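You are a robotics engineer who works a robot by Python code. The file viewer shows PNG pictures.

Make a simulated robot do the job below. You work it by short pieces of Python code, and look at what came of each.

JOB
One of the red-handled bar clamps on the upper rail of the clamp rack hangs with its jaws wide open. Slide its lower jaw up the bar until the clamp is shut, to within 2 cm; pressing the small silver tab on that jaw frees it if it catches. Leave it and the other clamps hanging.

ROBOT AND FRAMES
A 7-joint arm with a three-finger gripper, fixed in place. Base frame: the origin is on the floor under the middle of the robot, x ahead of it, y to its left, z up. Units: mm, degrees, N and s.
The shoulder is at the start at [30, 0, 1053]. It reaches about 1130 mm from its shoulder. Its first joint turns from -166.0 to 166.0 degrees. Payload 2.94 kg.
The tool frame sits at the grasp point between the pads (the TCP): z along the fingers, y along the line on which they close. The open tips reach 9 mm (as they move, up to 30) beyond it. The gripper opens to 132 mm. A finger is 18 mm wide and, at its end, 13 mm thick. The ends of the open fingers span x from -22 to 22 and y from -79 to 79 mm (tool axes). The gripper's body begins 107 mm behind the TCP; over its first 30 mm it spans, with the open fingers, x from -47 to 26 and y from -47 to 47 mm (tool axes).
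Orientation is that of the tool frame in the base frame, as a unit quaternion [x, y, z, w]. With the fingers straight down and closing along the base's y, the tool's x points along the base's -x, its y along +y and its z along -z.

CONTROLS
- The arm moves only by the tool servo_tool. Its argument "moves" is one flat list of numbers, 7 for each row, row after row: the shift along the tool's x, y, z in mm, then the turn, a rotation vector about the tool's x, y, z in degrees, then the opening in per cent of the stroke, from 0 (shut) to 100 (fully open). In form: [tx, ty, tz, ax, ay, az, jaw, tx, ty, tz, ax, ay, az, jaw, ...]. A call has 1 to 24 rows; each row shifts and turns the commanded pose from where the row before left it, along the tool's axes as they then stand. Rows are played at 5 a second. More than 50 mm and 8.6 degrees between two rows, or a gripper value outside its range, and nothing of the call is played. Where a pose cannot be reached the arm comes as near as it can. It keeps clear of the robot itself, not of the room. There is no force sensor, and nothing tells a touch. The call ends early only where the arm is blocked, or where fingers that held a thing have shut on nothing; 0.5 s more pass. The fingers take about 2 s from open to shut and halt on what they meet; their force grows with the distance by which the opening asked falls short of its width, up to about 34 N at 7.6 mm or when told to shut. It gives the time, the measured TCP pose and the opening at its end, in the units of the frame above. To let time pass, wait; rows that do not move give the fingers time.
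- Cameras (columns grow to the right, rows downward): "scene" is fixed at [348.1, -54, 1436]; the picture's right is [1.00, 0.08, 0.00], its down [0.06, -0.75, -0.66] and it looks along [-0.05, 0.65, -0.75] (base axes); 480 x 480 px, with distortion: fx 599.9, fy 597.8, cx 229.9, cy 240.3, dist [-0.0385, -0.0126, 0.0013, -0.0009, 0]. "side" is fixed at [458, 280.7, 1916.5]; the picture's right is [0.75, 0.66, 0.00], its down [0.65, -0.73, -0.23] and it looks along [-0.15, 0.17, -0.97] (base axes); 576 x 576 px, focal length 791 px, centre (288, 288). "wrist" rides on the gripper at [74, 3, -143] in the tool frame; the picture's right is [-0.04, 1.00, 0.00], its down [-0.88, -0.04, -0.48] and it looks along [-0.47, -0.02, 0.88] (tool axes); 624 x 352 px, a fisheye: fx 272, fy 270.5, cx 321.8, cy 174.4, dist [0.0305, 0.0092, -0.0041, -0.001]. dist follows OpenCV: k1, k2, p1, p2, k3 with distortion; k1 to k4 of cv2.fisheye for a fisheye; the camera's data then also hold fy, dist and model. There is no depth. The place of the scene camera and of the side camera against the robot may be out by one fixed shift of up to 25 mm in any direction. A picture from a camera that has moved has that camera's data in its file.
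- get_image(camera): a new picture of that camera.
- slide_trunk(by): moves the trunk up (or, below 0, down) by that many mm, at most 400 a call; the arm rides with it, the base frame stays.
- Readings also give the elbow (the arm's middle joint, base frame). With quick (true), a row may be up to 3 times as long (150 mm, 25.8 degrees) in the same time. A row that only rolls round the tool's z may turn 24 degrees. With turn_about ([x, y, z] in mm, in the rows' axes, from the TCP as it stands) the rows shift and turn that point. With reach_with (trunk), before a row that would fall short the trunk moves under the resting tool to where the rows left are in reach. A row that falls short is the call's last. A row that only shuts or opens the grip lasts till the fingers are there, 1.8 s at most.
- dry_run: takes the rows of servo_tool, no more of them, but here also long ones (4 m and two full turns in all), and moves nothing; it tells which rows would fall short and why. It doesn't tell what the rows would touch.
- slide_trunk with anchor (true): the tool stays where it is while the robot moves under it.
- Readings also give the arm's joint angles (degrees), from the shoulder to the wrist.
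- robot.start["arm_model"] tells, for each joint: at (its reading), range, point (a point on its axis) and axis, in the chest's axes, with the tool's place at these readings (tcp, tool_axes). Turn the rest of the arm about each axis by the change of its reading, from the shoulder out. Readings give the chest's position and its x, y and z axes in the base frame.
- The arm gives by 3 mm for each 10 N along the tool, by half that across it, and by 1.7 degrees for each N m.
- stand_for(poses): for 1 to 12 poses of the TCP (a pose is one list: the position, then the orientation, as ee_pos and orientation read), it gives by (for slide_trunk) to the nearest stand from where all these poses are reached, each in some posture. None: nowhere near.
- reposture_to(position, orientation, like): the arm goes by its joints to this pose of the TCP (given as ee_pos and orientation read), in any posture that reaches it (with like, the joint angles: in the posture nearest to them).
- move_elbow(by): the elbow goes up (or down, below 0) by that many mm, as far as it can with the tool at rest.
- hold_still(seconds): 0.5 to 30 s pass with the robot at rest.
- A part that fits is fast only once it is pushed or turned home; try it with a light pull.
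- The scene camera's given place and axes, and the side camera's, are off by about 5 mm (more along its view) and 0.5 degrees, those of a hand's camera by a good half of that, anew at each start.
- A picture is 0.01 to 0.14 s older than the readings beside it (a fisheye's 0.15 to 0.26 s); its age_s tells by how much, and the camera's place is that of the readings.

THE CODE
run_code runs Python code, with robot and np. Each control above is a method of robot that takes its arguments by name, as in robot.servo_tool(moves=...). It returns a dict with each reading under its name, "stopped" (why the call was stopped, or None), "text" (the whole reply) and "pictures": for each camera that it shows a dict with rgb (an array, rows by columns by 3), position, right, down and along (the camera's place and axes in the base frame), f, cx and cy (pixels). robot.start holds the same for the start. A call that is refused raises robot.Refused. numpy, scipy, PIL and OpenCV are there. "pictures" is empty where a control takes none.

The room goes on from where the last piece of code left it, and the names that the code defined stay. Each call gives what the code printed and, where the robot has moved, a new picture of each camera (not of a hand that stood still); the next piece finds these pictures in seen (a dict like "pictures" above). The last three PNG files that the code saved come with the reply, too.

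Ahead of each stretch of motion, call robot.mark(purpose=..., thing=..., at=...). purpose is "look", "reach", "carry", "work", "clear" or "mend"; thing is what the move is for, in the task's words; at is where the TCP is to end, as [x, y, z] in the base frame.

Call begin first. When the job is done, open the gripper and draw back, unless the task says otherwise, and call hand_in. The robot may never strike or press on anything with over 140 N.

Request:
begin()

```text
The code runs in /workdir/runs/start0.
t: 0.0
ee_pos: [70.0, 491.1, 978.1]
orientation: [0.0, 1.0, -0.001, 0.001]
gripper_width: 132.2
joint angles: [-85.3, -14.3, 51.1, 83.9, 0.0, 59.0, 85.3]
elbow: [37.4, 110.7, 1423.7]
trunk travel left (down, up): [-117.0, 423.0]
chest position: [0.2, 3.4, 1052.4]
chest axes: [[1.0, -0.0002, -0.0008], [0.0002, 1.0, -0.0038], [0.0008, 0.0038, 1.0]]
at 0 s; pictures: scene, wrist, side
```

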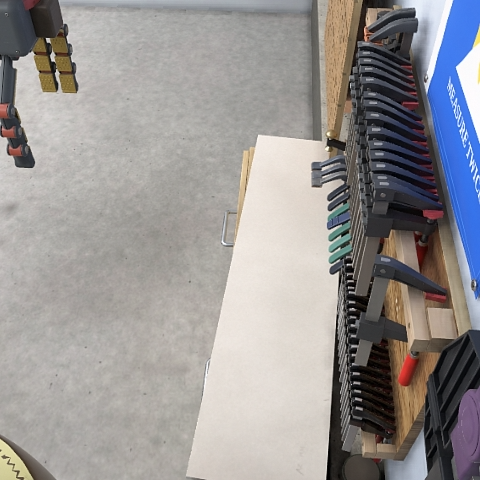

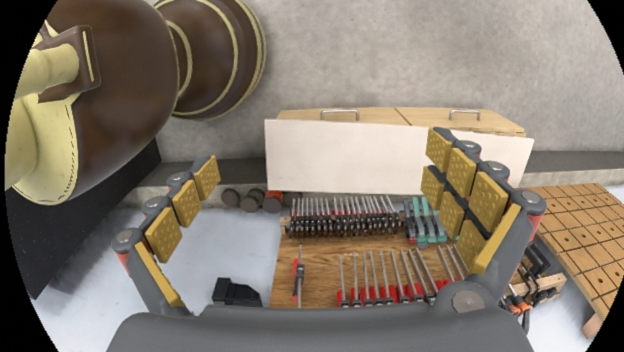

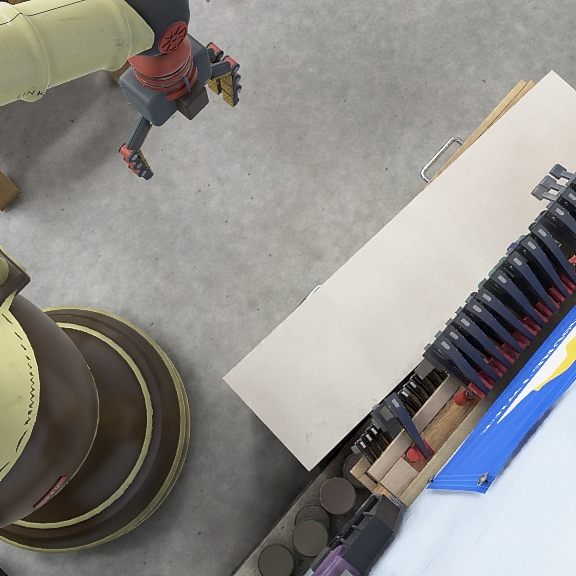

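```python
from PIL import Image
import cv2
S=robot.start
print({k:v for k,v in S.items() if k not in('pictures','text')})
for n,p in S['pictures'].items():
    print(n,{k:v for k,v in p.items() if k!='rgb'})
def crop(p,box,s,name):
    im=Image.fromarray(p['rgb']).crop(box); im=im.resize((im.width*s,im.height*s),Image.BICUBIC); im.save(name)
crop(S['pictures']['scene'],(320,200,480,440),5,'a.png')
crop(S['pictures']['side'],(330,330,510,510),6,'b.png')
crop(S['pictures']['wrist'],(250,180,450,320),5,'c.png')
```

```text
{'stopped': None, 't': 0.0, 'ee_pos': [70.0, 491.1, 978.1], 'orientation': [0.0, 1.0, -0.001, 0.001], 'gripper_width': 132.2, 'joint angles': [-85.3, -14.3, 51.1, 83.9, 0.0, 59.0, 85.3], 'elbow': [37.4, 110.7, 1423.7], 'trunk travel left (down, up)': [-117.0, 423.0], 'chest position': [0.2, 3.4, 1052.4], 'chest axes': [[1.0, -0.0002, -0.0008], [0.0002, 1.0, -0.0038], [0.0008, 0.0038, 1.0]], 'arm_model': {'at': [-85.31, -14.28, 51.14, 83.88, 0.01, 59.05, 85.25], 'range': [[-164.0, 164.0], [-84.0, 118.0], [-26.0, 95.0], [2.0, 147.0], [-164.0, 164.0], [-115.0, 115.0], [-172.0, 172.0]], 'point': [[29.3, -3.4, -176.9], [29.2, -4.0, 1.1], [24.5, -59.8, 217.6], [38.1, 106.4, 372.2], [49.1, 240.9, 340.9], [68.9, 481.9, 198.4], [69.0, 482.4, 128.4]], 'axis': [[0.0008, 0.0038, -1.0], [-0.9967, 0.0817, -0.0004], [-0.9967, 0.0817, -0.0004], [-0.9967, 0.0817, -0.0004], [0.0706, 0.8586, -0.5078], [-0.9967, 0.0818, -0.0003], [0.0009, 0.0076, -1.0]], 'slides': [False, False, False, False, False, False, False], 'tcp': [69.2, 483.9, -69.6], 'tool_axes': [[-1.0, -0.001, -0.0009], [-0.001, 1.0, 0.0076], [0.0009, 0.0076, -1.0]]}}
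scene {'position': array([ 348.1,  -54. , 1436. ]), 'right': array([0.9965, 0.0833, 0.    ]), 'down': array([ 0.0629, -0.7522, -0.6559]), 'along': array([-0.0546,  0.6537, -0.7548]), 'f': 599.9, 'cx': 229.9, 'cy': 240.3, 'fy': 597.8, 'dist': array([-0.0385, -0.0126,  0.0013, -0.0009,  0.    ]), 'model': 'radial', 'age_s': 0.065}
wrist {'position': array([  -2.3,  494.4, 1119.7]), 'right': array([ 4.260e-02,  9.991e-01, -7.000e-04]), 'down': array([ 0.8797, -0.0371,  0.4742]), 'along': array([ 0.4737, -0.0208, -0.8805]), 'f': 272.0, 'cx': 321.8, 'cy': 174.4, 'fy': 270.5, 'dist': array([ 0.0305,  0.0092, -0.0041, -0.001 ]), 'model': 'fisheye', 'age_s': 0.225}
side {'position': array([ 458. ,  280.7, 1916.5]), 'right': array([0.7479, 0.6638, 0.    ]), 'down': array([ 0.6461, -0.728 , -0.2294]), 'along': array([-0.1523,  0.1716, -0.9733]), 'f': 791.3, 'cx': 288.0, 'cy': 288.0, 'age_s': 0.066}
at 0 s; pictures: a.png, b.png, c.png
```

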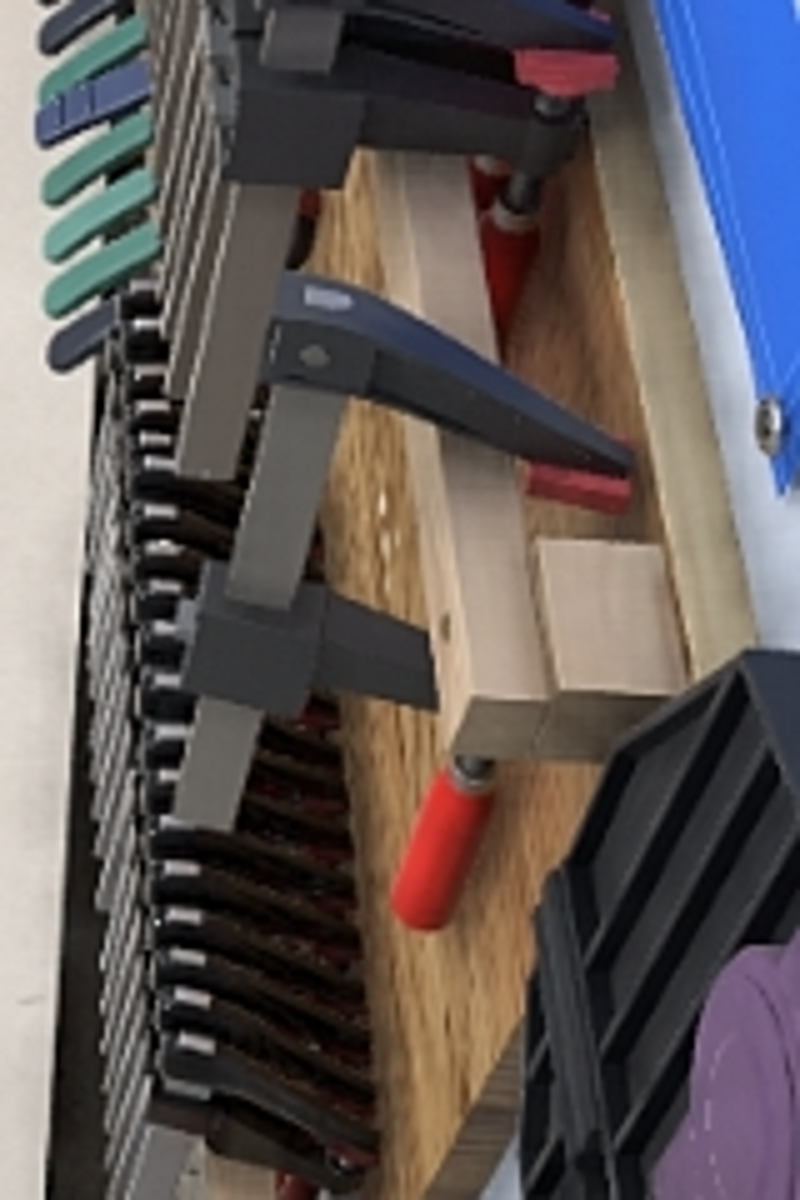

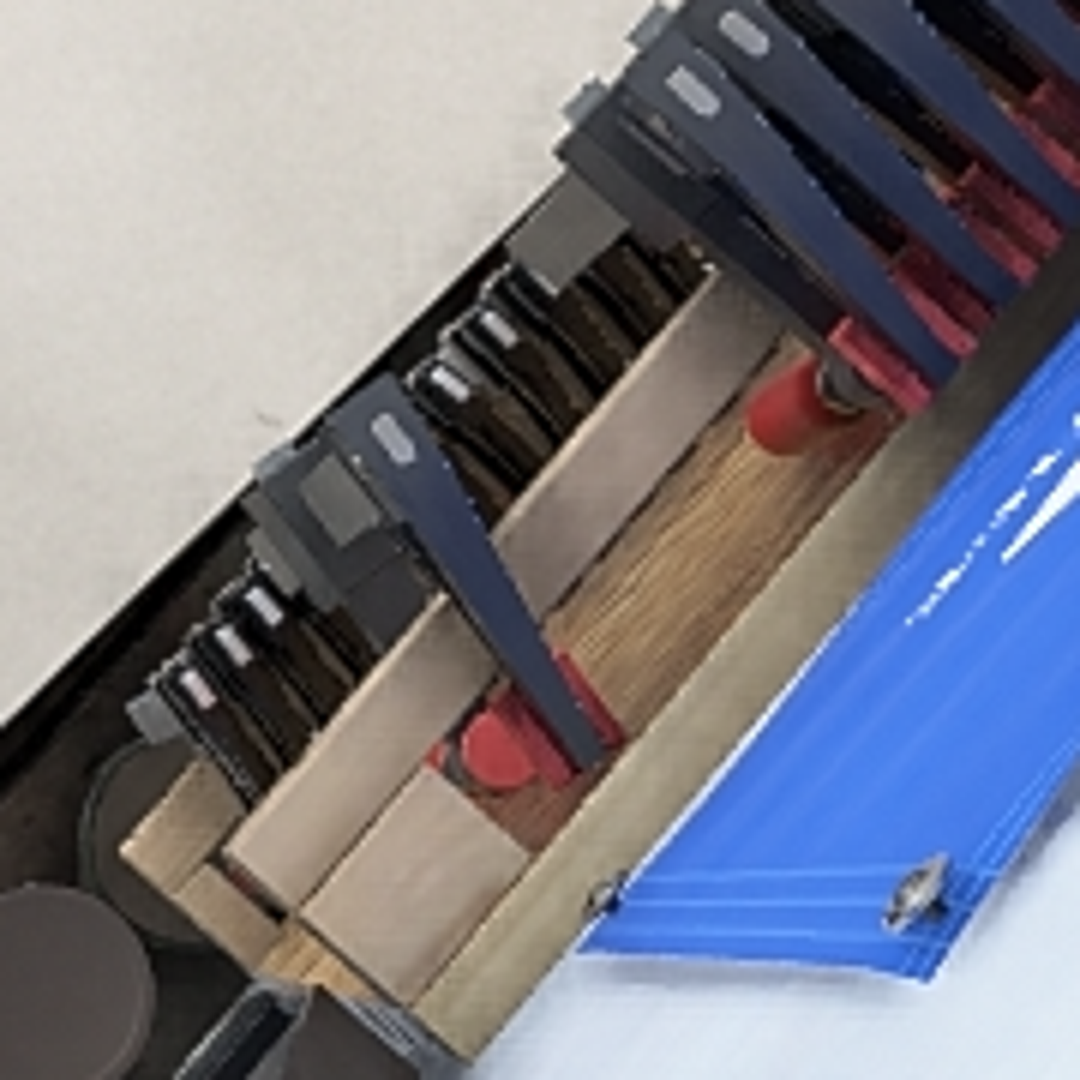

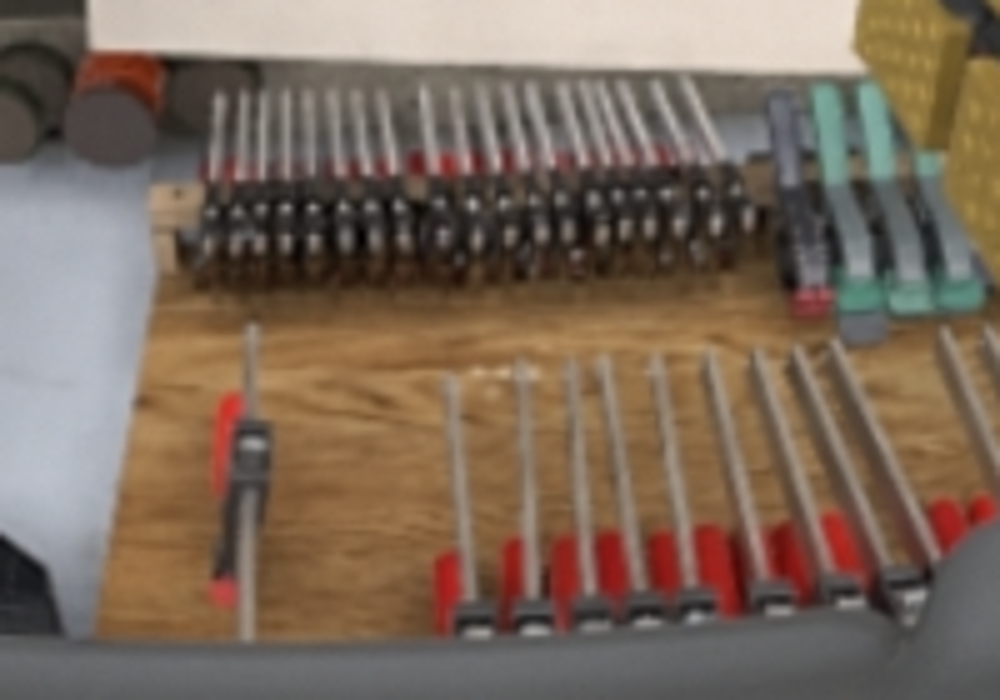

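```python
from scipy.spatial.transform import Rotation as Rot
def ray(p,u,v):
    K=np.array([[p['f'],0,p['cx']],[0,p.get('fy',p['f']),p['cy']],[0,0,1.]])
    pt=np.array([[[u,v]]],float)
    if p.get('model')=='fisheye': x,y=cv2.fisheye.undistortPoints(pt,K,np.array(p['dist'],float))[0,0]
    elif 'dist' in p: x,y=cv2.undistortPoints(pt,K,np.array(p['dist'],float))[0,0]
    else: x,y=(u-p['cx'])/p['f'],(v-p['cy'])/p['f']
    d=x*np.array(p['right'])+y*np.array(p['down'])+np.array(p['along'])
    return np.array(p['position'],float),d/np.linalg.norm(d)
def proj(p,X):
    X=np.atleast_2d(np.array(X,float))-np.array(p['position'])
    C=np.stack([X@np.array(p['right']),X@np.array(p['down']),X@np.array(p['along'])],1)
    K=np.array([[p['f'],0,p['cx']],[0,p.get('fy',p['f']),p['cy']],[0,0,1.]])
    z=np.zeros(3)
    if p.get('model')=='fisheye': return cv2.fisheye.projectPoints(C[None],z,z,K,np.array(p['dist'],float))[0].reshape(-1,2)
    return cv2.projectPoints(C,z,z,K,np.array(p.get('dist',np.zeros(5)),float))[0].reshape(-1,2)
def tri(obs):
    A=np.zeros((3,3));b=np.zeros(3);R=[ray(*o) for o in obs]
    for o,d in R:
        M=np.eye(3)-np.outer(d,d);A+=M;b+=M@o
    X=np.linalg.solve(A,b)
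    return X.round(1),[round(float(np.linalg.norm(np.cross(X-o,d))),1) for o,d in R]
def onplane(p,u,v,ax,val):
    o,d=ray(p,u,v);return (o+d*(val-o[ax])/d[ax]).round(1)
sc,sd,wr=[S['pictures'][k] for k in('scene','side','wrist')]
A=lambda x,y:(sc,320+x/5-.5,200+y/5-.5)
B=lambda x,y:(sd,330+x/6-.5,330+y/6-.5)
C=lambda x,y:(wr,250+x/5-.5,180+y/5-.5)
print('bar top',tri([A(328,297),B(393,438)]))
print('top jaw tip',tri([A(632,462),B(592,762)]))
print('rail corner front',tri([A(470,697),B(224,850)]))
print('rail corner back',tri([A(552,700),B(288,910)]))
print('block far front',tri([A(537,541),B(425,765)]))
print('block far back',tri([A(663,545),B(530,857)]))
print('bar bottom',tri([A(203,825),C(252,325)]))
print('handle bottom',tri([A(418,915),C(232,397)]))
print('tab',tri([A(188,615),C(252,445),B(272,462)]))
print('slider top near front',tri([A(205,590),B(243,500)]))
print('bar 2 bottom',tri([A(208,477),C(450,378)]))
print('lower rail corner',tri([B(120,848),C(152,185)]))
crop(sc,(340,245,460,395),8,'a.png')
crop(sd,(360,380,450,480),11,'b.png')
```

```text
bar top (array([504.7, 446.9, 840.9]), [1.6, 1.6])
top jaw tip (array([587.6, 425.4, 808. ]), [2.0, 2.0])
rail corner front (array([538.5, 354.9, 801.1]), [2.7, 2.7])
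rail corner back (array([557.9, 354.2, 803.4]), [2.8, 2.8])
block far front (array([559.9, 399.7, 806.1]), [2.3, 2.3])
block far back (array([590.8, 399.4, 808.6]), [2.6, 2.6])
bar bottom (array([505.2, 422.6, 590.4]), [13.4, 13.4])
handle bottom (array([574. , 403.5, 577.4]), [12.9, 12.9])
tab (array([487.9, 436.6, 692.1]), [9.3, 17.4, 8.9])
slider top near front (array([490.6, 427.7, 732.4]), [0.9, 0.9])
bar 2 bottom (array([506.5, 526. , 633.6]), [13.4, 13.4])
lower rail corner (array([533.2, 347.7, 416. ]), [14.4, 14.4])
at 0 s; pictures: a.png, b.png
```

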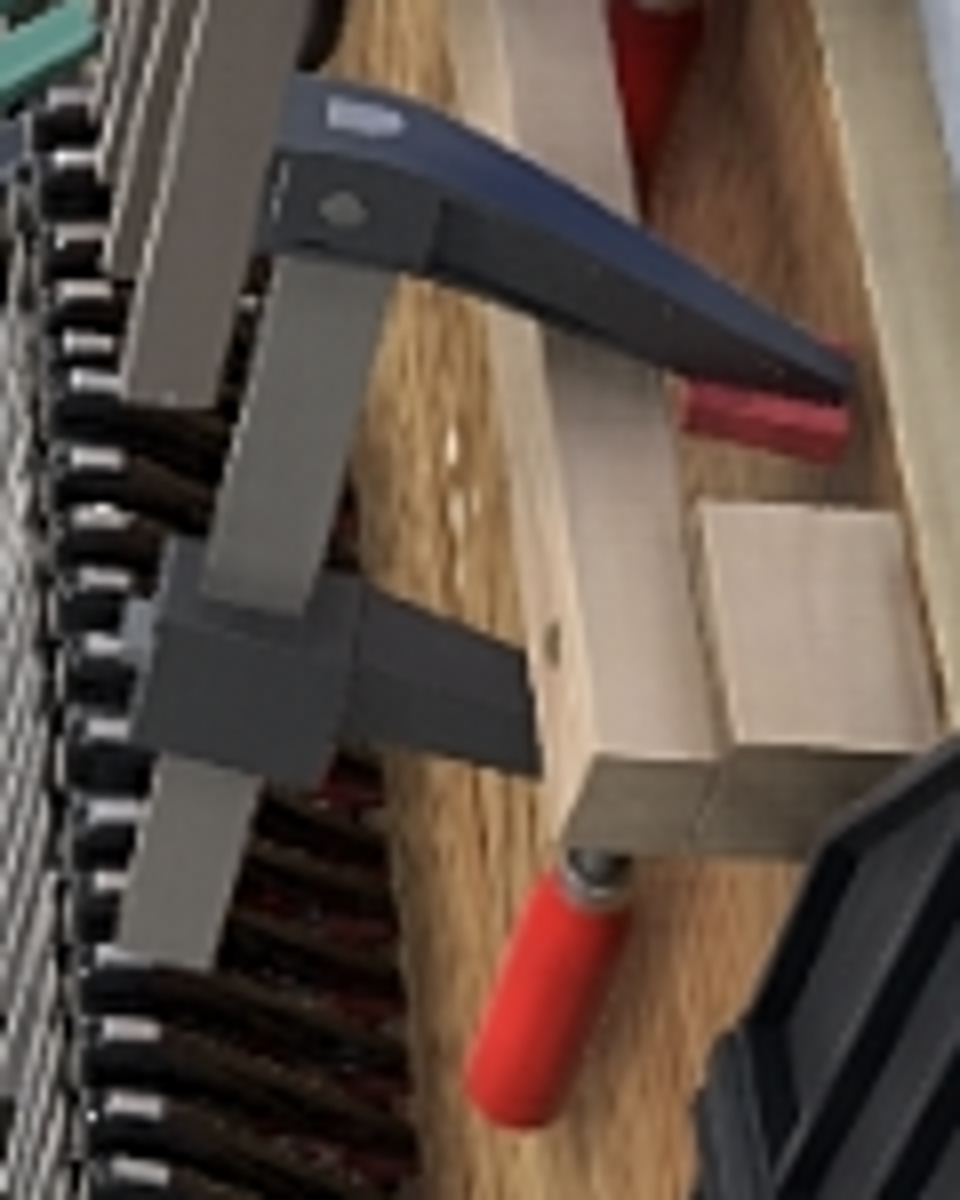

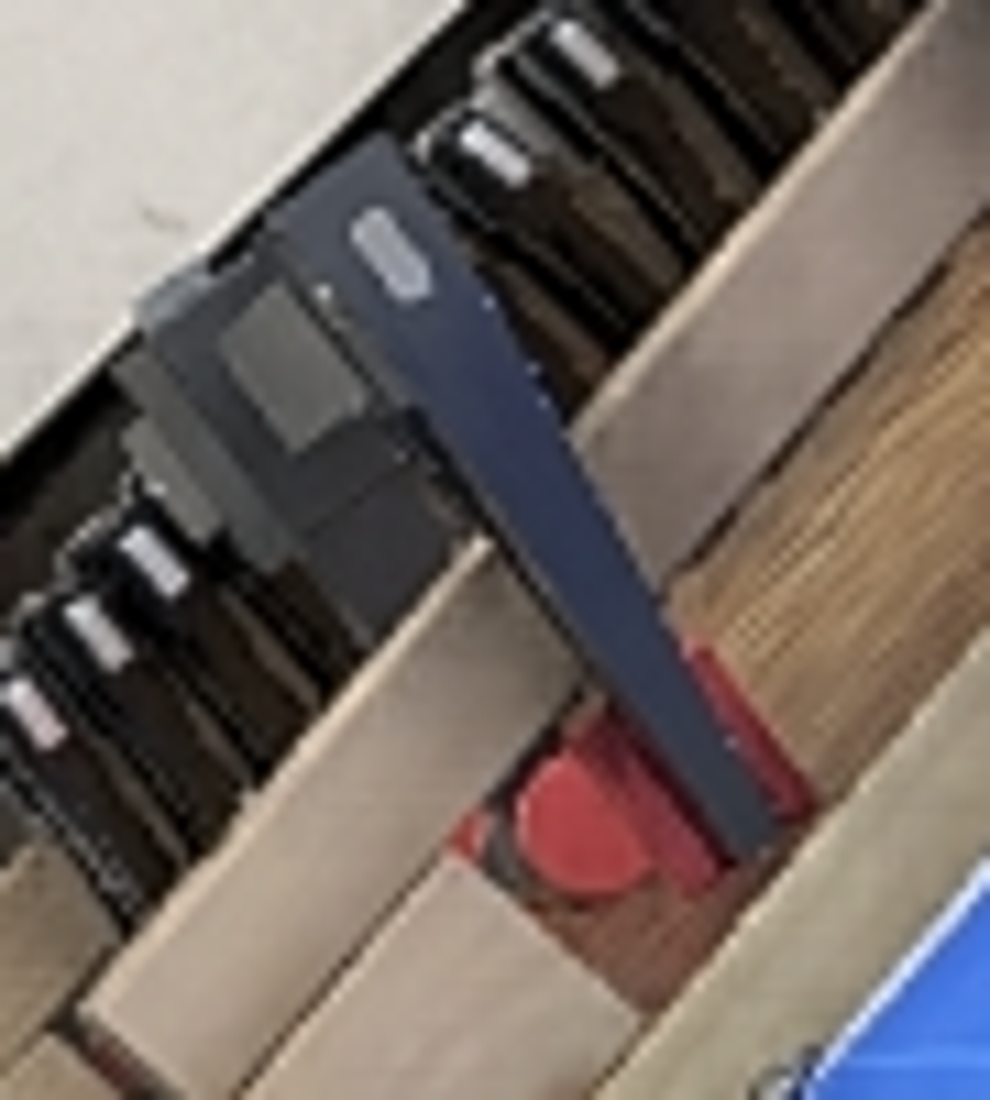

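```python
crop(sc,(0,0,120,180),6,'a.png')
crop(sd,(100,30,260,190),6,'b.png')
crop(wr,(0,0,624,352),3,'c.png')
```

```text
at 0 s; pictures: a.png, b.png, c.png
```

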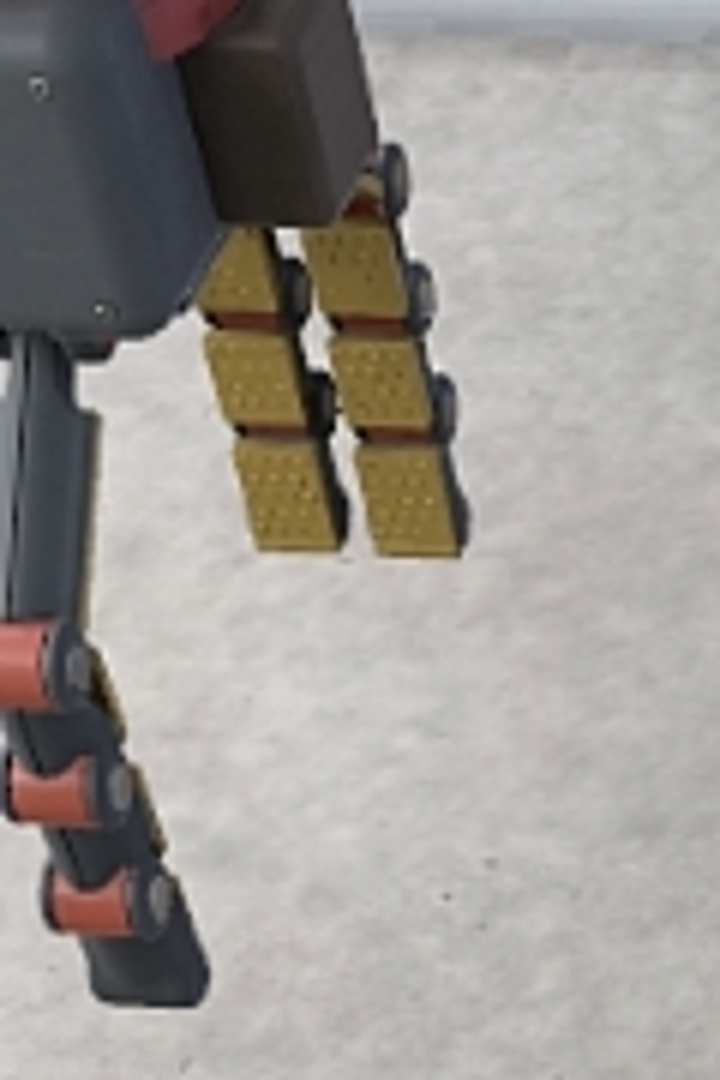

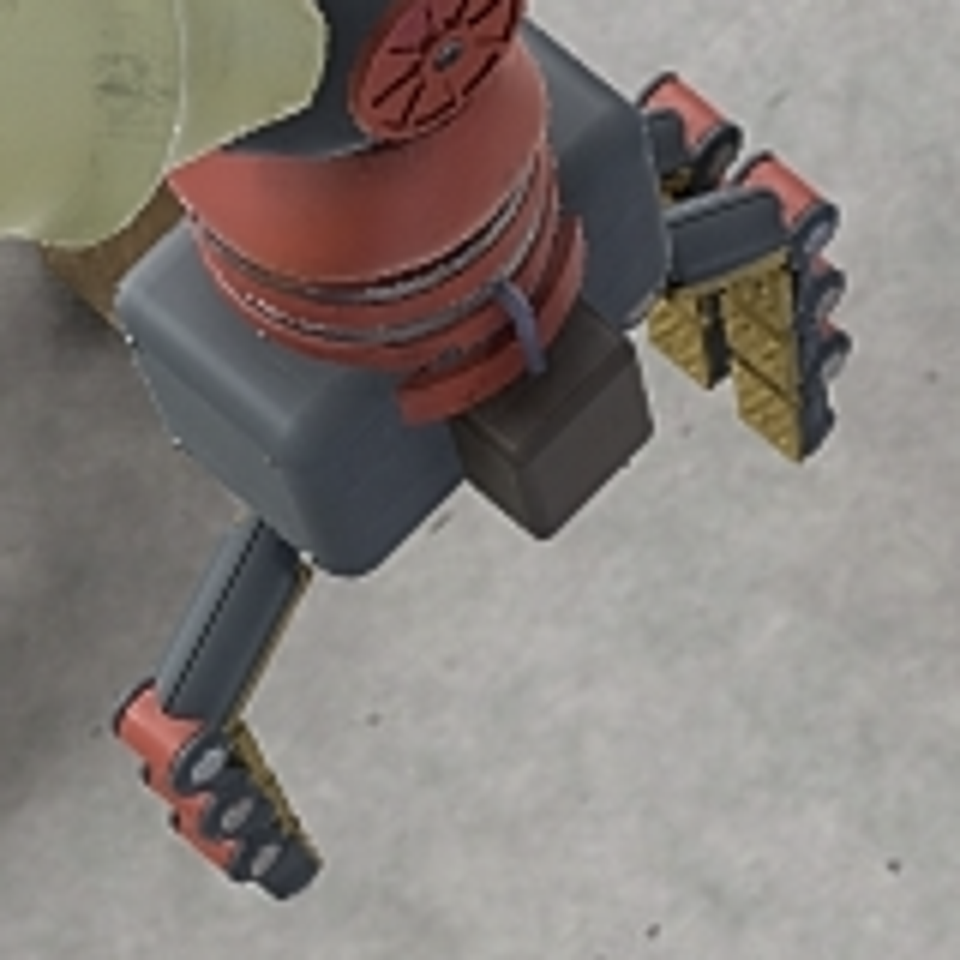

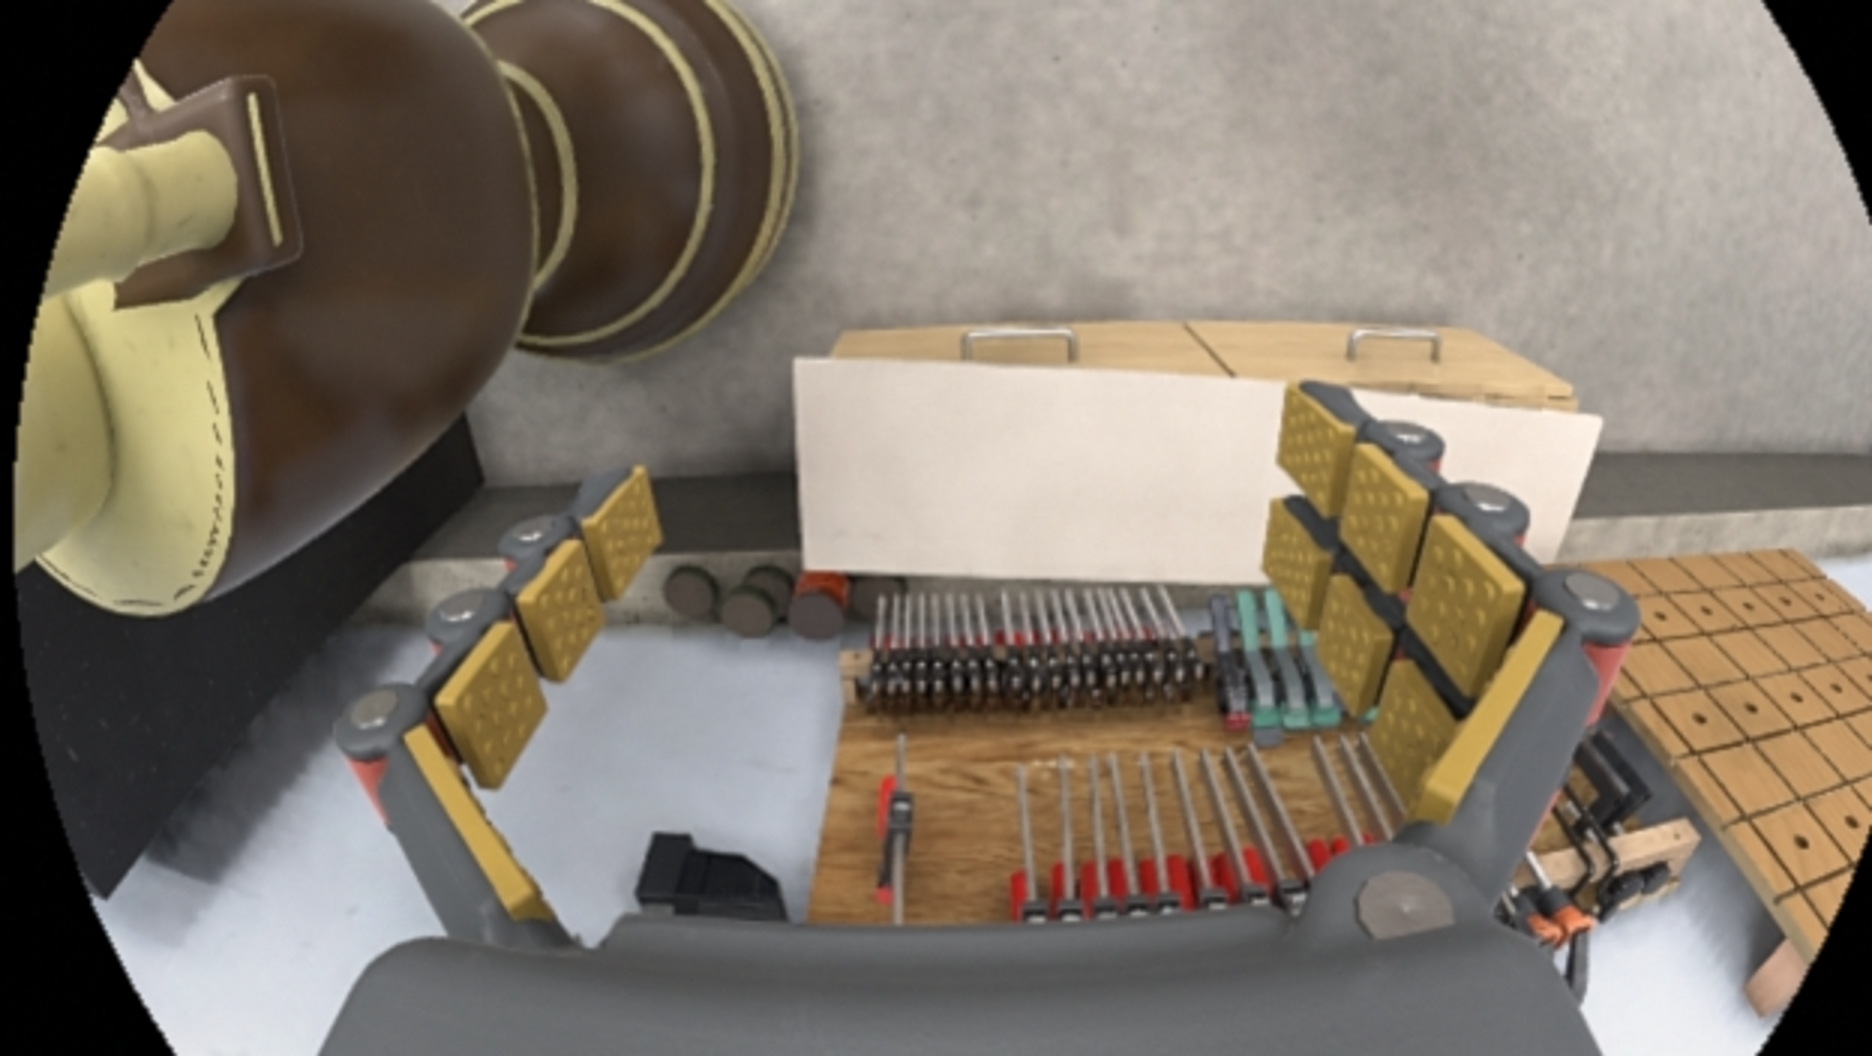

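```python
from scipy.optimize import least_squares
R0=Rot.from_quat(S['orientation']);P0=np.array(S['ee_pos'])
T=lambda v:P0+R0.apply(v)
a=lambda x,y:(x/6-.5,y/6-.5); b=lambda x,y:(100+x/6-.5,30+y/6-.5); c=lambda x,y:(x/3-.5,y/3-.5)
print(tri([(sc,*a(461,557)),(sd,*b(798,462))]),T([-22,66,9]))
print(proj(wr,[T([22,66,9]),T([4,66,9]),T([-4,66,9]),T([-22,66,9]),T([9,-66,9]),T([-9,-66,9])])*3+1.5)
known=[(T([-22,66,9]),{'sc':a(461,557),'sd':b(798,462),'wr':c(1263,568)}),
(T([-4,66,9]),{'sc':a(376,555),'wr':c(1272,500)}),(T([4,66,9]),{'sc':a(338,551),'sd':b(708,388),'wr':c(1278,460)}),(T([22,66,9]),{'sc':a(255,549),'wr':c(1287,384)}),
(T([-9,-66,9]),{'sd':b(323,862),'wr':c(662,540)}),(T([9,-66,9]),{'wr':c(645,466)})]
AA=lambda x,y:A(x,y)[1:];BB=lambda x,y:B(x,y)[1:];CC=lambda x,y:C(x,y)[1:]
free={'bar top':{'sc':AA(328,297),'sd':BB(393,438)},'tip':{'sc':AA(632,462),'sd':BB(592,762)},
'railF':{'sc':AA(470,697),'sd':BB(224,850)},'blockF':{'sc':AA(537,541),'sd':BB(425,765)},
'bar bottom':{'sc':AA(175,820),'wr':CC(252,325)},'handle':{'sc':AA(418,915),'wr':CC(232,400)},
'tab':{'sc':AA(188,615),'wr':CC(252,445),'sd':BB(272,462)},'bar2':{'sc':AA(180,472),'wr':CC(450,378)},
'lowrail':{'sd':BB(120,848),'wr':CC(152,212)},
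'board1':{'sc':(186.5,476),'sd':(222,378),'wr':c(793,358)},'board2':{'sc':(258,135),'sd':(553,70),'wr':c(1602,415)},'board3':{'sd':(309,470),'wr':c(804,569)}}
def adj(p,x):
    q=dict(p);r=Rot.from_rotvec(np.radians(x[3:6]))
    q['position']=p['position']+x[:3]
    for k in('right','down','along'):q[k]=r.apply(p[k])
    return q
base={'sc':sc,'sd':sd,'wr':wr}
X0=[tri([(base[k],*v) for k,v in o.items()])[0] for o in free.values()]
def cams(x):
    s=np.r_[x[:3],0,0,0]
    return {'sc':adj(sc,x[3:9]+s),'sd':adj(sd,x[9:15]+s),'wr':adj(wr,x[15:21])}
def res(x):
    cm=cams(x);r=list(x[:3]/15)+list(x[3:9]/[4,4,4,.4,.4,.4])+list(x[9:15]/[4,4,4,.4,.4,.4])+list(x[15:21]/[2,2,2,.25,.25,.25])
    for X,o in known:
        for k,v in o.items(): r+=list((proj(cm[k],X)[0]-v)/1.2)
    for i,o in enumerate(free.values()):
        for k,v in o.items(): r+=list((proj(cm[k],x[21+3*i:24+3*i])[0]-v)/.8)
    return np.array(r)
o=least_squares(res,np.r_[np.zeros(21),np.ravel(X0)],diff_step=None,x_scale=1.)
print(o.cost,o.x[:21].round(2))
for i,k in enumerate(free):print(k,o.x[21+3*i:24+3*i].round(1))
print(o.fun.round(1))
xcal=o.x.copy();CM=cams(xcal)
```

```text
(array([ 97.6, 577.7, 979.8]), [1.2, 1.2]) [ 92.01808796 557.08191204 969.01203618]
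[[1288.38000653  379.03288985]
 [1278.7943193   459.93081623]
 [1274.24518662  493.84065671]
 [1263.62248005  565.32700859]
 [ 651.70008465  462.96313744]
 [ 668.68060575  537.17790154]]
7.033533480373997 [ -6.83  -8.99 -14.19  -1.27   1.16  -2.5   -0.28   0.18  -0.11   0.78
  -1.8    1.49  -0.42   0.06   0.25  -0.2    0.53  -1.64   0.1   -0.08
   0.04]
bar top [495.1 428.5 829.5]
tip [577.5 407.6 795.8]
railF [528.6 336.9 791.1]
blockF [549.9 381.7 794.8]
bar bottom [493.7 415.6 585.4]
handle [570.6 396.8 568.6]
tab [481.8 424.7 685.5]
bar2 [493.9 518.3 629.3]
lowrail [528.7 338.3 441.8]
board1 [226.6 310.  322.9]
board2 [ 306.7 1291.2  314.2]
board3 [474.5 291.1 329.3]
[-0.5 -0.6 -0.9 -0.3  0.3 -0.6 -0.7  0.4 -0.3  0.2 -0.5  0.4 -1.1  0.2
  0.6 -0.1  0.3 -0.8  0.4 -0.3  0.2 -0.2  0.  -0.1  0.1 -0.3  0.2  0.1
 -0.1  0.2 -0.8  0.2  0.2  0.   0.1 -0.2  0.8  0.3  0.1  0.  -0.7  0.1
 -0.4  0.2  0.2  0.1  0.   0.1  0.  -0.  -0.1  0.1  0.  -0.1 -0.1 -0.4
 -0.1  0.2  0.4 -0.1 -0.   0.1  0.1  0.3 -0.3 -0.5 -0.5  0.  -0.  -0.
 -0.  -0.2  0.5  0.5  0.6 -0.  -0.1  0.3 -0.4 -0.5 -0.6  0.4 -0.2 -0.7
 -0.2 -0.4  0.2 -0.1  0.1  0.6  0.6  0.1  0.1 -0.1 -0.2 -0.1  0.1 -0.5
  0.2  0.9  0.3]
at 0 s; pictures: none, as the robot has not moved
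```

```python
sc2,sd2,wr2=CM['sc'],CM['sd'],CM['wr']
A8=lambda x,y:(sc2,340+x/8-.5,245+y/8-.5)
B11=lambda x,y:(sd2,360+x/11-.5,380+y/11-.5)
C5=lambda x,y:(wr2,250+x/5-.5,180+y/5-.5)
print('pad',tri([B11(585,825),C5(224,598)]))
print('upper pad near back bottom',tri([A8(840,462),B11(692,895)]))
print('slider bot near front',tri([A8(132,748),B11(112,368),C5(235,422)]))
print('slider bot near back',tri([A8(318,785),B11(272,572)]))
print('slider top near front',tri([A8(160,605),B11(140,345),C5(232,478)]))
print('slider top near back',tri([A8(355,650),B11(300,540)]))
print('slider top far front',tri([A8(170,537),C5(268,478)]))
print('rail bottom',onplane(*A8(563,848),1,337))
def pose():
    return np.array(last['ee_pos']),Rot.from_quat(last['orientation'])
last=S
def frame(z,yh):
    z=np.array(z,float);z/=np.linalg.norm(z);y=np.array(yh,float);y-=z*(y@z);y/=np.linalg.norm(y)
    return Rot.from_matrix(np.c_[np.cross(y,z),y,z])
def rows(P,R,path):
    out=[]
    for p,r,j in path:
        out+=list(R.inv().apply(np.array(p)-P))+list(np.degrees((R.inv()*r).as_rotvec()))+[j];P,R=np.array(p),r
    return [float(v) for v in out]
up=np.array([0,0.05,1.]);up/=np.linalg.norm(up)
fw=np.array([.969,-.246,0]);fw-=up*(fw@up);fw/=np.linalg.norm(fw);lf=np.cross(up,fw)
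for tilt in(0,10,20):
    z=fw*np.cos(np.radians(tilt))-up*np.sin(np.radians(tilt))
    Rg=frame(z,lf);G=np.array([482,424,686.])
    r=robot.dry_run(moves=rows(P0,R0,[(G-z*90,Rg,50),(G,Rg,50),(G+up*70,Rg,50)]))
    print(tilt,r['text'])
```

```text
pad (array([568. , 404.1, 711.8]), [1.0, 1.0])
upper pad near back bottom (array([576.9, 399. , 785.2]), [0.3, 0.3])
slider bot near front (array([483.5, 413.6, 665.5]), [1.7, 0.9, 1.4])
slider bot near back (array([517.6, 408.3, 662.1]), [0.6, 0.6])
slider top near front (array([482.2, 415.6, 704.9]), [1.0, 1.1, 0.6])
slider top near back (array([515.6, 409.1, 706.1]), [0.3, 0.3])
slider top far front (array([484.7, 432.4, 702.8]), [0.6, 0.6])
rail bottom [530.8 337.  763.4]
0 would fall short: row 1, 2, 3 (row 1: the arm would meet the robot's body; short by 436.0 mm and 91.0 degrees; another posture of the arm reaches the last pose; with reach_with the robot looks for a place from which the rows are in reach)
10 would fall short: row 1, 2, 3 (row 1: the arm would meet the robot's body; short by 419.0 mm and 79.0 degrees; another posture of the arm reaches the last pose; with reach_with the robot looks for a place from which the rows are in reach)
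20 would fall short: row 1, 2, 3 (row 1: the arm would meet the robot's body; short by 270.0 mm and 46.0 degrees; another posture of the arm reaches the last pose; with reach_with the robot looks for a place from which the rows are in reach)
at 0 s; pictures: scene, wrist, side
```

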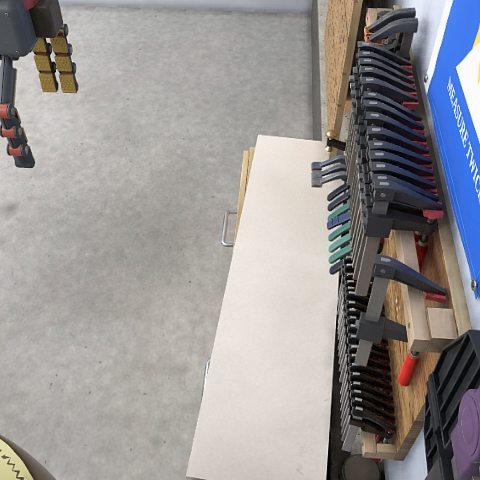

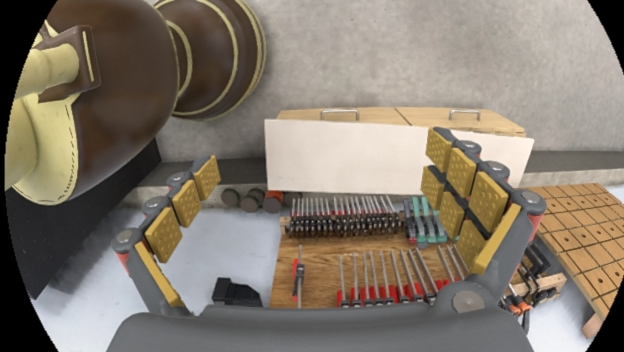

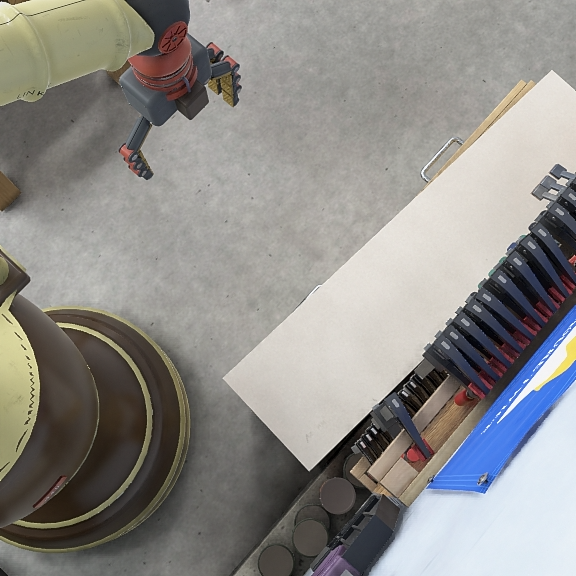

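```python
from scipy.spatial.transform import Slerp
AM=S['arm_model'];CP=np.array(S['chest position']);CA=np.array(S['chest axes']).T
def fk(q):
    Rm=np.eye(3);t=np.zeros(3);pts=[]
    for i in range(7):
        p=np.array(AM['point'][i]);ax=np.array(AM['axis'][i]);pts.append(CP+CA@(Rm@p+t))
        r=Rot.from_rotvec(ax/np.linalg.norm(ax)*np.radians(q[i]-AM['at'][i])).as_matrix()
        t=Rm@(p-r@p)+t;Rm=Rm@r
    return CP+CA@(Rm@np.array(AM['tcp'])+t),Rot.from_matrix(CA@Rm@np.array(AM['tool_axes']).T),np.array(pts)
lo,hi=np.array(AM['range']).T
def ik(P,R,q0):
    f=lambda q:np.r_[fk(q)[0]-P,np.degrees((fk(q)[1].inv()*R).as_rotvec())*5,(q-q0)*.02]
    o=least_squares(f,q0,bounds=(lo,hi));return o.x,np.linalg.norm(o.fun[:6])
def interp(P,R,P1,R1,n,j0,j1,back=0):
    sl=Slerp([0,1],Rot.concatenate([R,R1]));e=np.array([0,0,back])
    W0=P-R.apply(e);W1=P1-R1.apply(e)
    return [(W0+(W1-W0)*s+sl(s).apply(e),sl(s),j0+(j1-j0)*s) for s in np.arange(1,n+1)/n]
q0=np.array(AM['at'])
for tilt in(0,10,20,30):
    z=fw*np.cos(np.radians(tilt))-up*np.sin(np.radians(tilt))
    Rg=frame(z,lf);G=np.array([482,424,686.])
    for back in(0,268):
        path=interp(P0,R0,G-z*90,Rg,14,100,50,back)+[(G,Rg,50),(G+up*70,Rg,50)]
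        q=q0;qs=[]
        for p,r_,j in path:q,e=ik(p,r_,q);qs.append(q)
        r=robot.dry_run(moves=rows(P0,R0,path))
        print(tilt,back,r['text']);print(np.array(qs)[[3,7,13,14,15]].round(0))
```

```text
0 0 would fall short: row 1, 2, 3, 4, 5, 6, 7, 8, 9, 10, 11, 12, 13, 14, 15, 16 (row 1: the arm would meet the robot's body; short by 27.0 mm and 6.0 degrees; another posture of the arm reaches the last pose; with reach_with the robot looks for a place from which the rows are in reach)
[[-88.  -8.  59.  82. -32.  56. 111.]
 [-88.   5.  70.  72. -60.  64. 137.]
 [-78.  49.  68.  43. -88.  92. 158.]
 [-69.  50.  68.  43. -97.  88. 158.]
 [-69.  38.  70.  50. -97.  88. 155.]]
0 268 every row is in reach
[[-83.  -5.  63.  80. -35.  50. 110.]
 [-81.   9.  74.  66. -66.  59. 138.]
 [-78.  48.  71.  40. -88.  92. 157.]
 [-69.  49.  71.  39. -97.  88. 157.]
 [-69.  37.  73.  47. -97.  88. 154.]]
10 0 would fall short: row 1, 2, 3, 4, 5, 6, 7, 8, 9, 10, 11, 12, 13, 14, 15 (row 1: the arm would meet the robot's body; short by 20.0 mm and 4.0 degrees; another posture of the arm reaches the last pose; with reach_with the robot looks for a place from which the rows are in reach)
[[-87.  -9.  58.  82. -29.  55. 107.]
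 [-86.   2.  68.  74. -56.  60. 132.]
 [-78.  39.  71.  48. -84.  82. 155.]
 [-68.  41.  71.  46. -93.  79. 155.]
 [-68.  31.  72.  53. -92.  79. 152.]]
10 268 every row is in reach
[[-83.  -6.  61.  80. -31.  50. 107.]
 [-81.   6.  72.  69. -61.  56. 133.]
 [-78.  38.  74.  46. -84.  82. 155.]
 [-68.  41.  73.  44. -93.  79. 154.]
 [-68.  30.  74.  51. -92.  79. 151.]]
20 0 would fall short: row 6, 7, 8, 9, 10, 11, 12, 13, 14, 15, 16 (row 6: the arm would meet the robot's body; short by 30.0 mm and 5.0 degrees; another posture of the arm reaches the last pose; with reach_with the robot looks for a place from which the rows are in reach)
[[-85.  -9.  58.  82. -25.  54. 104.]
 [-83.  -1.  67.  76. -51.  56. 126.]
 [-76.  29.  73.  53. -80.  73. 151.]
 [-67.  34.  73.  49. -89.  69. 152.]
 [-67.  24.  73.  56. -87.  69. 148.]]
20 268 every row is in reach
[[-83.  -7.  60.  81. -27.  50. 104.]
 [-80.   3.  70.  72. -54.  53. 127.]
 [-76.  28.  75.  52. -80.  73. 151.]
 [-67.  33.  74.  48. -89.  69. 151.]
 [-67.  23.  74.  54. -87.  70. 147.]]
30 0 every row is in reach
[[-83. -10.  57.  83. -22.  54. 100.]
 [-80.  -3.  65.  77. -46.  53. 120.]
 [-73.  21.  74.  57. -76.  64. 145.]
 [-65.  28.  73.  52. -84.  60. 146.]
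 [-65.  19.  72.  58. -81.  61. 141.]]
30 268 every row is in reach
[[-82.  -8.  58.  82. -23.  51. 100.]
 [-78.   0.  67.  74. -48.  50. 120.]
 [-73.  20.  75.  56. -76.  64. 145.]
 [-65.  27.  74.  51. -83.  60. 146.]
 [-65.  18.  73.  57. -81.  61. 141.]]
at 0 s; pictures: scene, wrist, side
```

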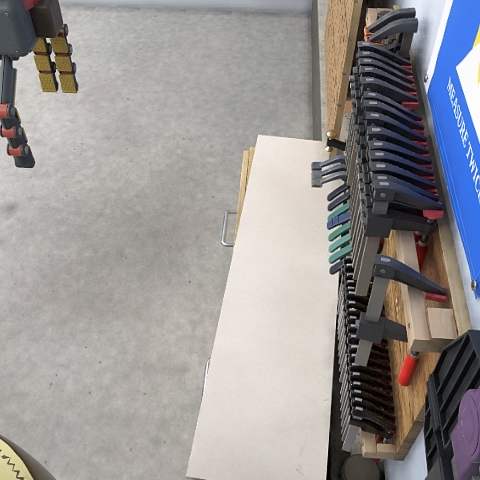

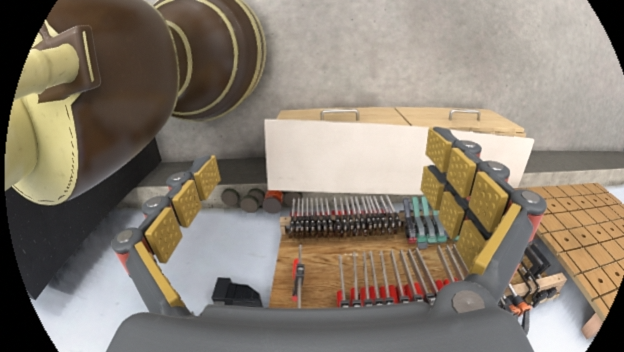

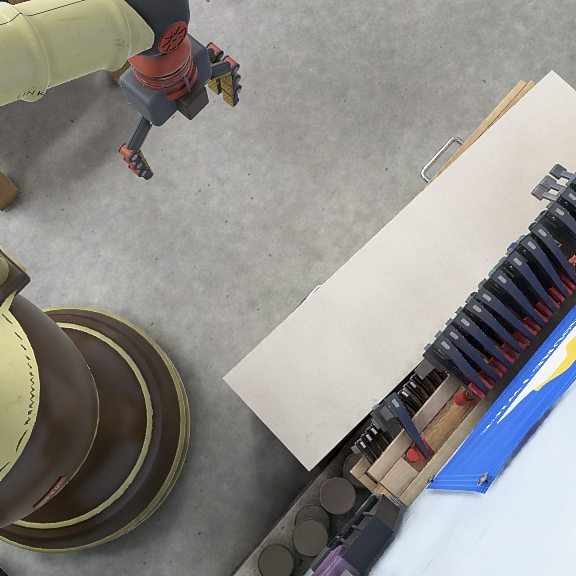

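```python
def prof(n):
    w=np.ones(n)
    if n>=6: w[0]=w[-1]=.35;w[1]=w[-2]=.75
    elif n>=3: w[0]=w[-1]=.6
    return np.cumsum(w)/w.sum()
def seg(P,R,P1,R1,n,j0,j1,back=0):
    sl=Slerp([0,1],Rot.concatenate([R,R1]));e=np.array([0,0,back])
    W0=P-R.apply(e);W1=P1-R1.apply(e)
    return [(W0+(W1-W0)*s+sl(min(s,1)).apply(e),sl(min(s,1)),float(np.clip(j0+(j1-j0)*s,0,100))) for s in prof(n)]
cmdP,cmdR=P0.copy(),R0
def go(path,check=True):
    global last,cmdP,cmdR
    m=rows(cmdP,cmdR,path)
    if check:
        t=robot.dry_run(moves=m)['text']
        if 'every row is in reach' not in t: print(t);return
    last=robot.servo_tool(moves=m);cmdP,cmdR=np.array(path[-1][0]),path[-1][1]
    print(last['text']);print('cmd',cmdP.round(1),cmdR.as_quat().round(3))
Rg=frame(fw,lf);F=np.array([484,423.5,685.])
pre=F-fw*90
path=seg(P0,R0,pre,Rg,15,100,48,268)
print(np.array([p for p,_,_ in path]).round(0))
robot.mark(purpose='reach',thing='lower jaw of the open bar clamp',at=[float(v) for v in F])
go(path)
```

```text
[[ 83. 490. 963.]
 [110. 487. 933.]
 [147. 484. 897.]
 [182. 480. 864.]
 [216. 476. 834.]
 [247. 471. 809.]
 [277. 467. 786.]
 [304. 463. 766.]
 [328. 460. 748.]
 [349. 456. 733.]
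 [366. 453. 719.]
 [380. 450. 707.]
 [390. 448. 696.]
 [395. 446. 688.]
 [397. 446. 684.]]
Traceback (most recent call last):
  File "code7", line 25, in <module>
    go(path)
    ~~^^^^^^
  File "code7", line 18, in go
    last=robot.servo_tool(moves=m);cmdP,cmdR=np.array(path[-1][0]),path[-1][1]
Refused: row 3 steps farther than a row can; nothing moved
at 0 s; pictures: scene, wrist, side
```

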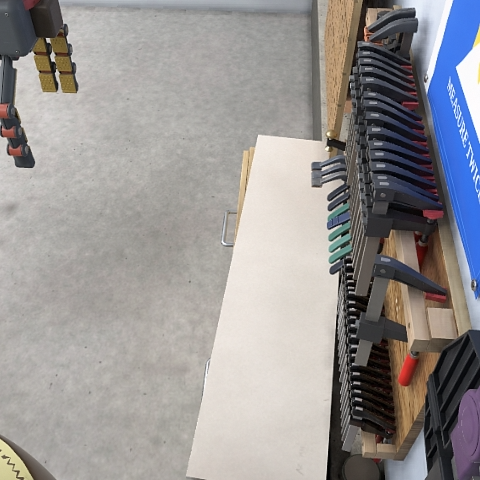

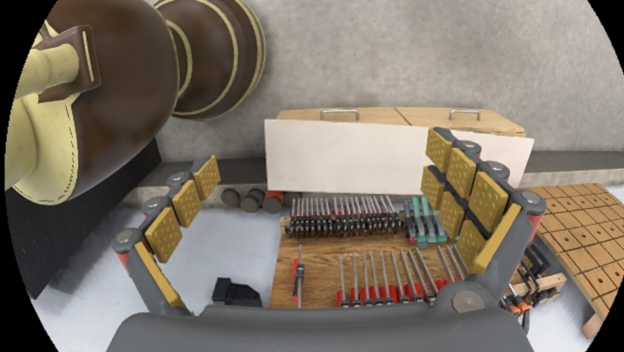

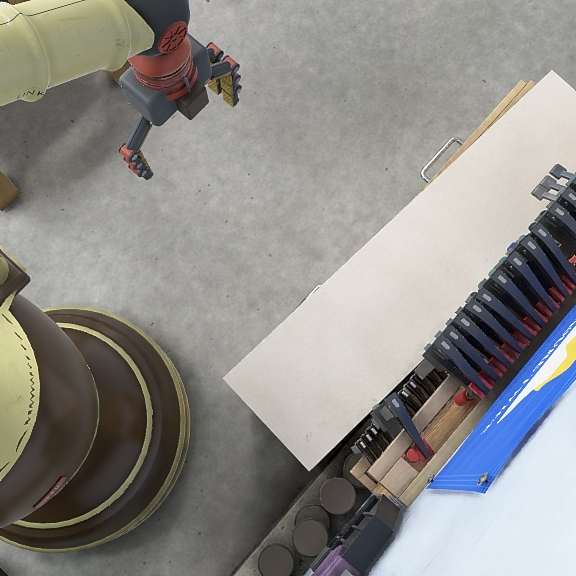

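```python
go(seg(P0,R0,pre,Rg,17,100,48,268))
def pics():
    return {k:robot.get_image(camera=k)['pictures'][k] for k in('scene','side','wrist')}
p1=pics()
crop(p1['wrist'],(230,60,410,320),5,'a.png')
```

```text
t: 1.4
ee_pos: [92.7, 492.1, 959.1]
orientation: [0.004, 1.0, -0.004, 0.03]
gripper_width: 126.8
joint angles: [-84.6, -13.0, 52.0, 83.8, -4.1, 57.2, 87.3]
elbow: [42.3, 120.5, 1416.4]
joints allow a turn about the tool's z of: [80.0, -170.0]
trunk travel left (down, up): [-117.0, 423.0]
chest position: [0.3, 3.5, 1052.4]
chest axes: [[1.0, 0.0, -0.0008], [0.0, 1.0, -0.0039], [0.0008, 0.0039, 1.0]]
stopped in row 3: the arm was blocked; the commanded pose is now the measured one
cmd [396.8 445.6 683.9] [ 0.07   0.699 -0.105  0.704]
at 1 s; pictures: scene, wrist, side, a.png
```

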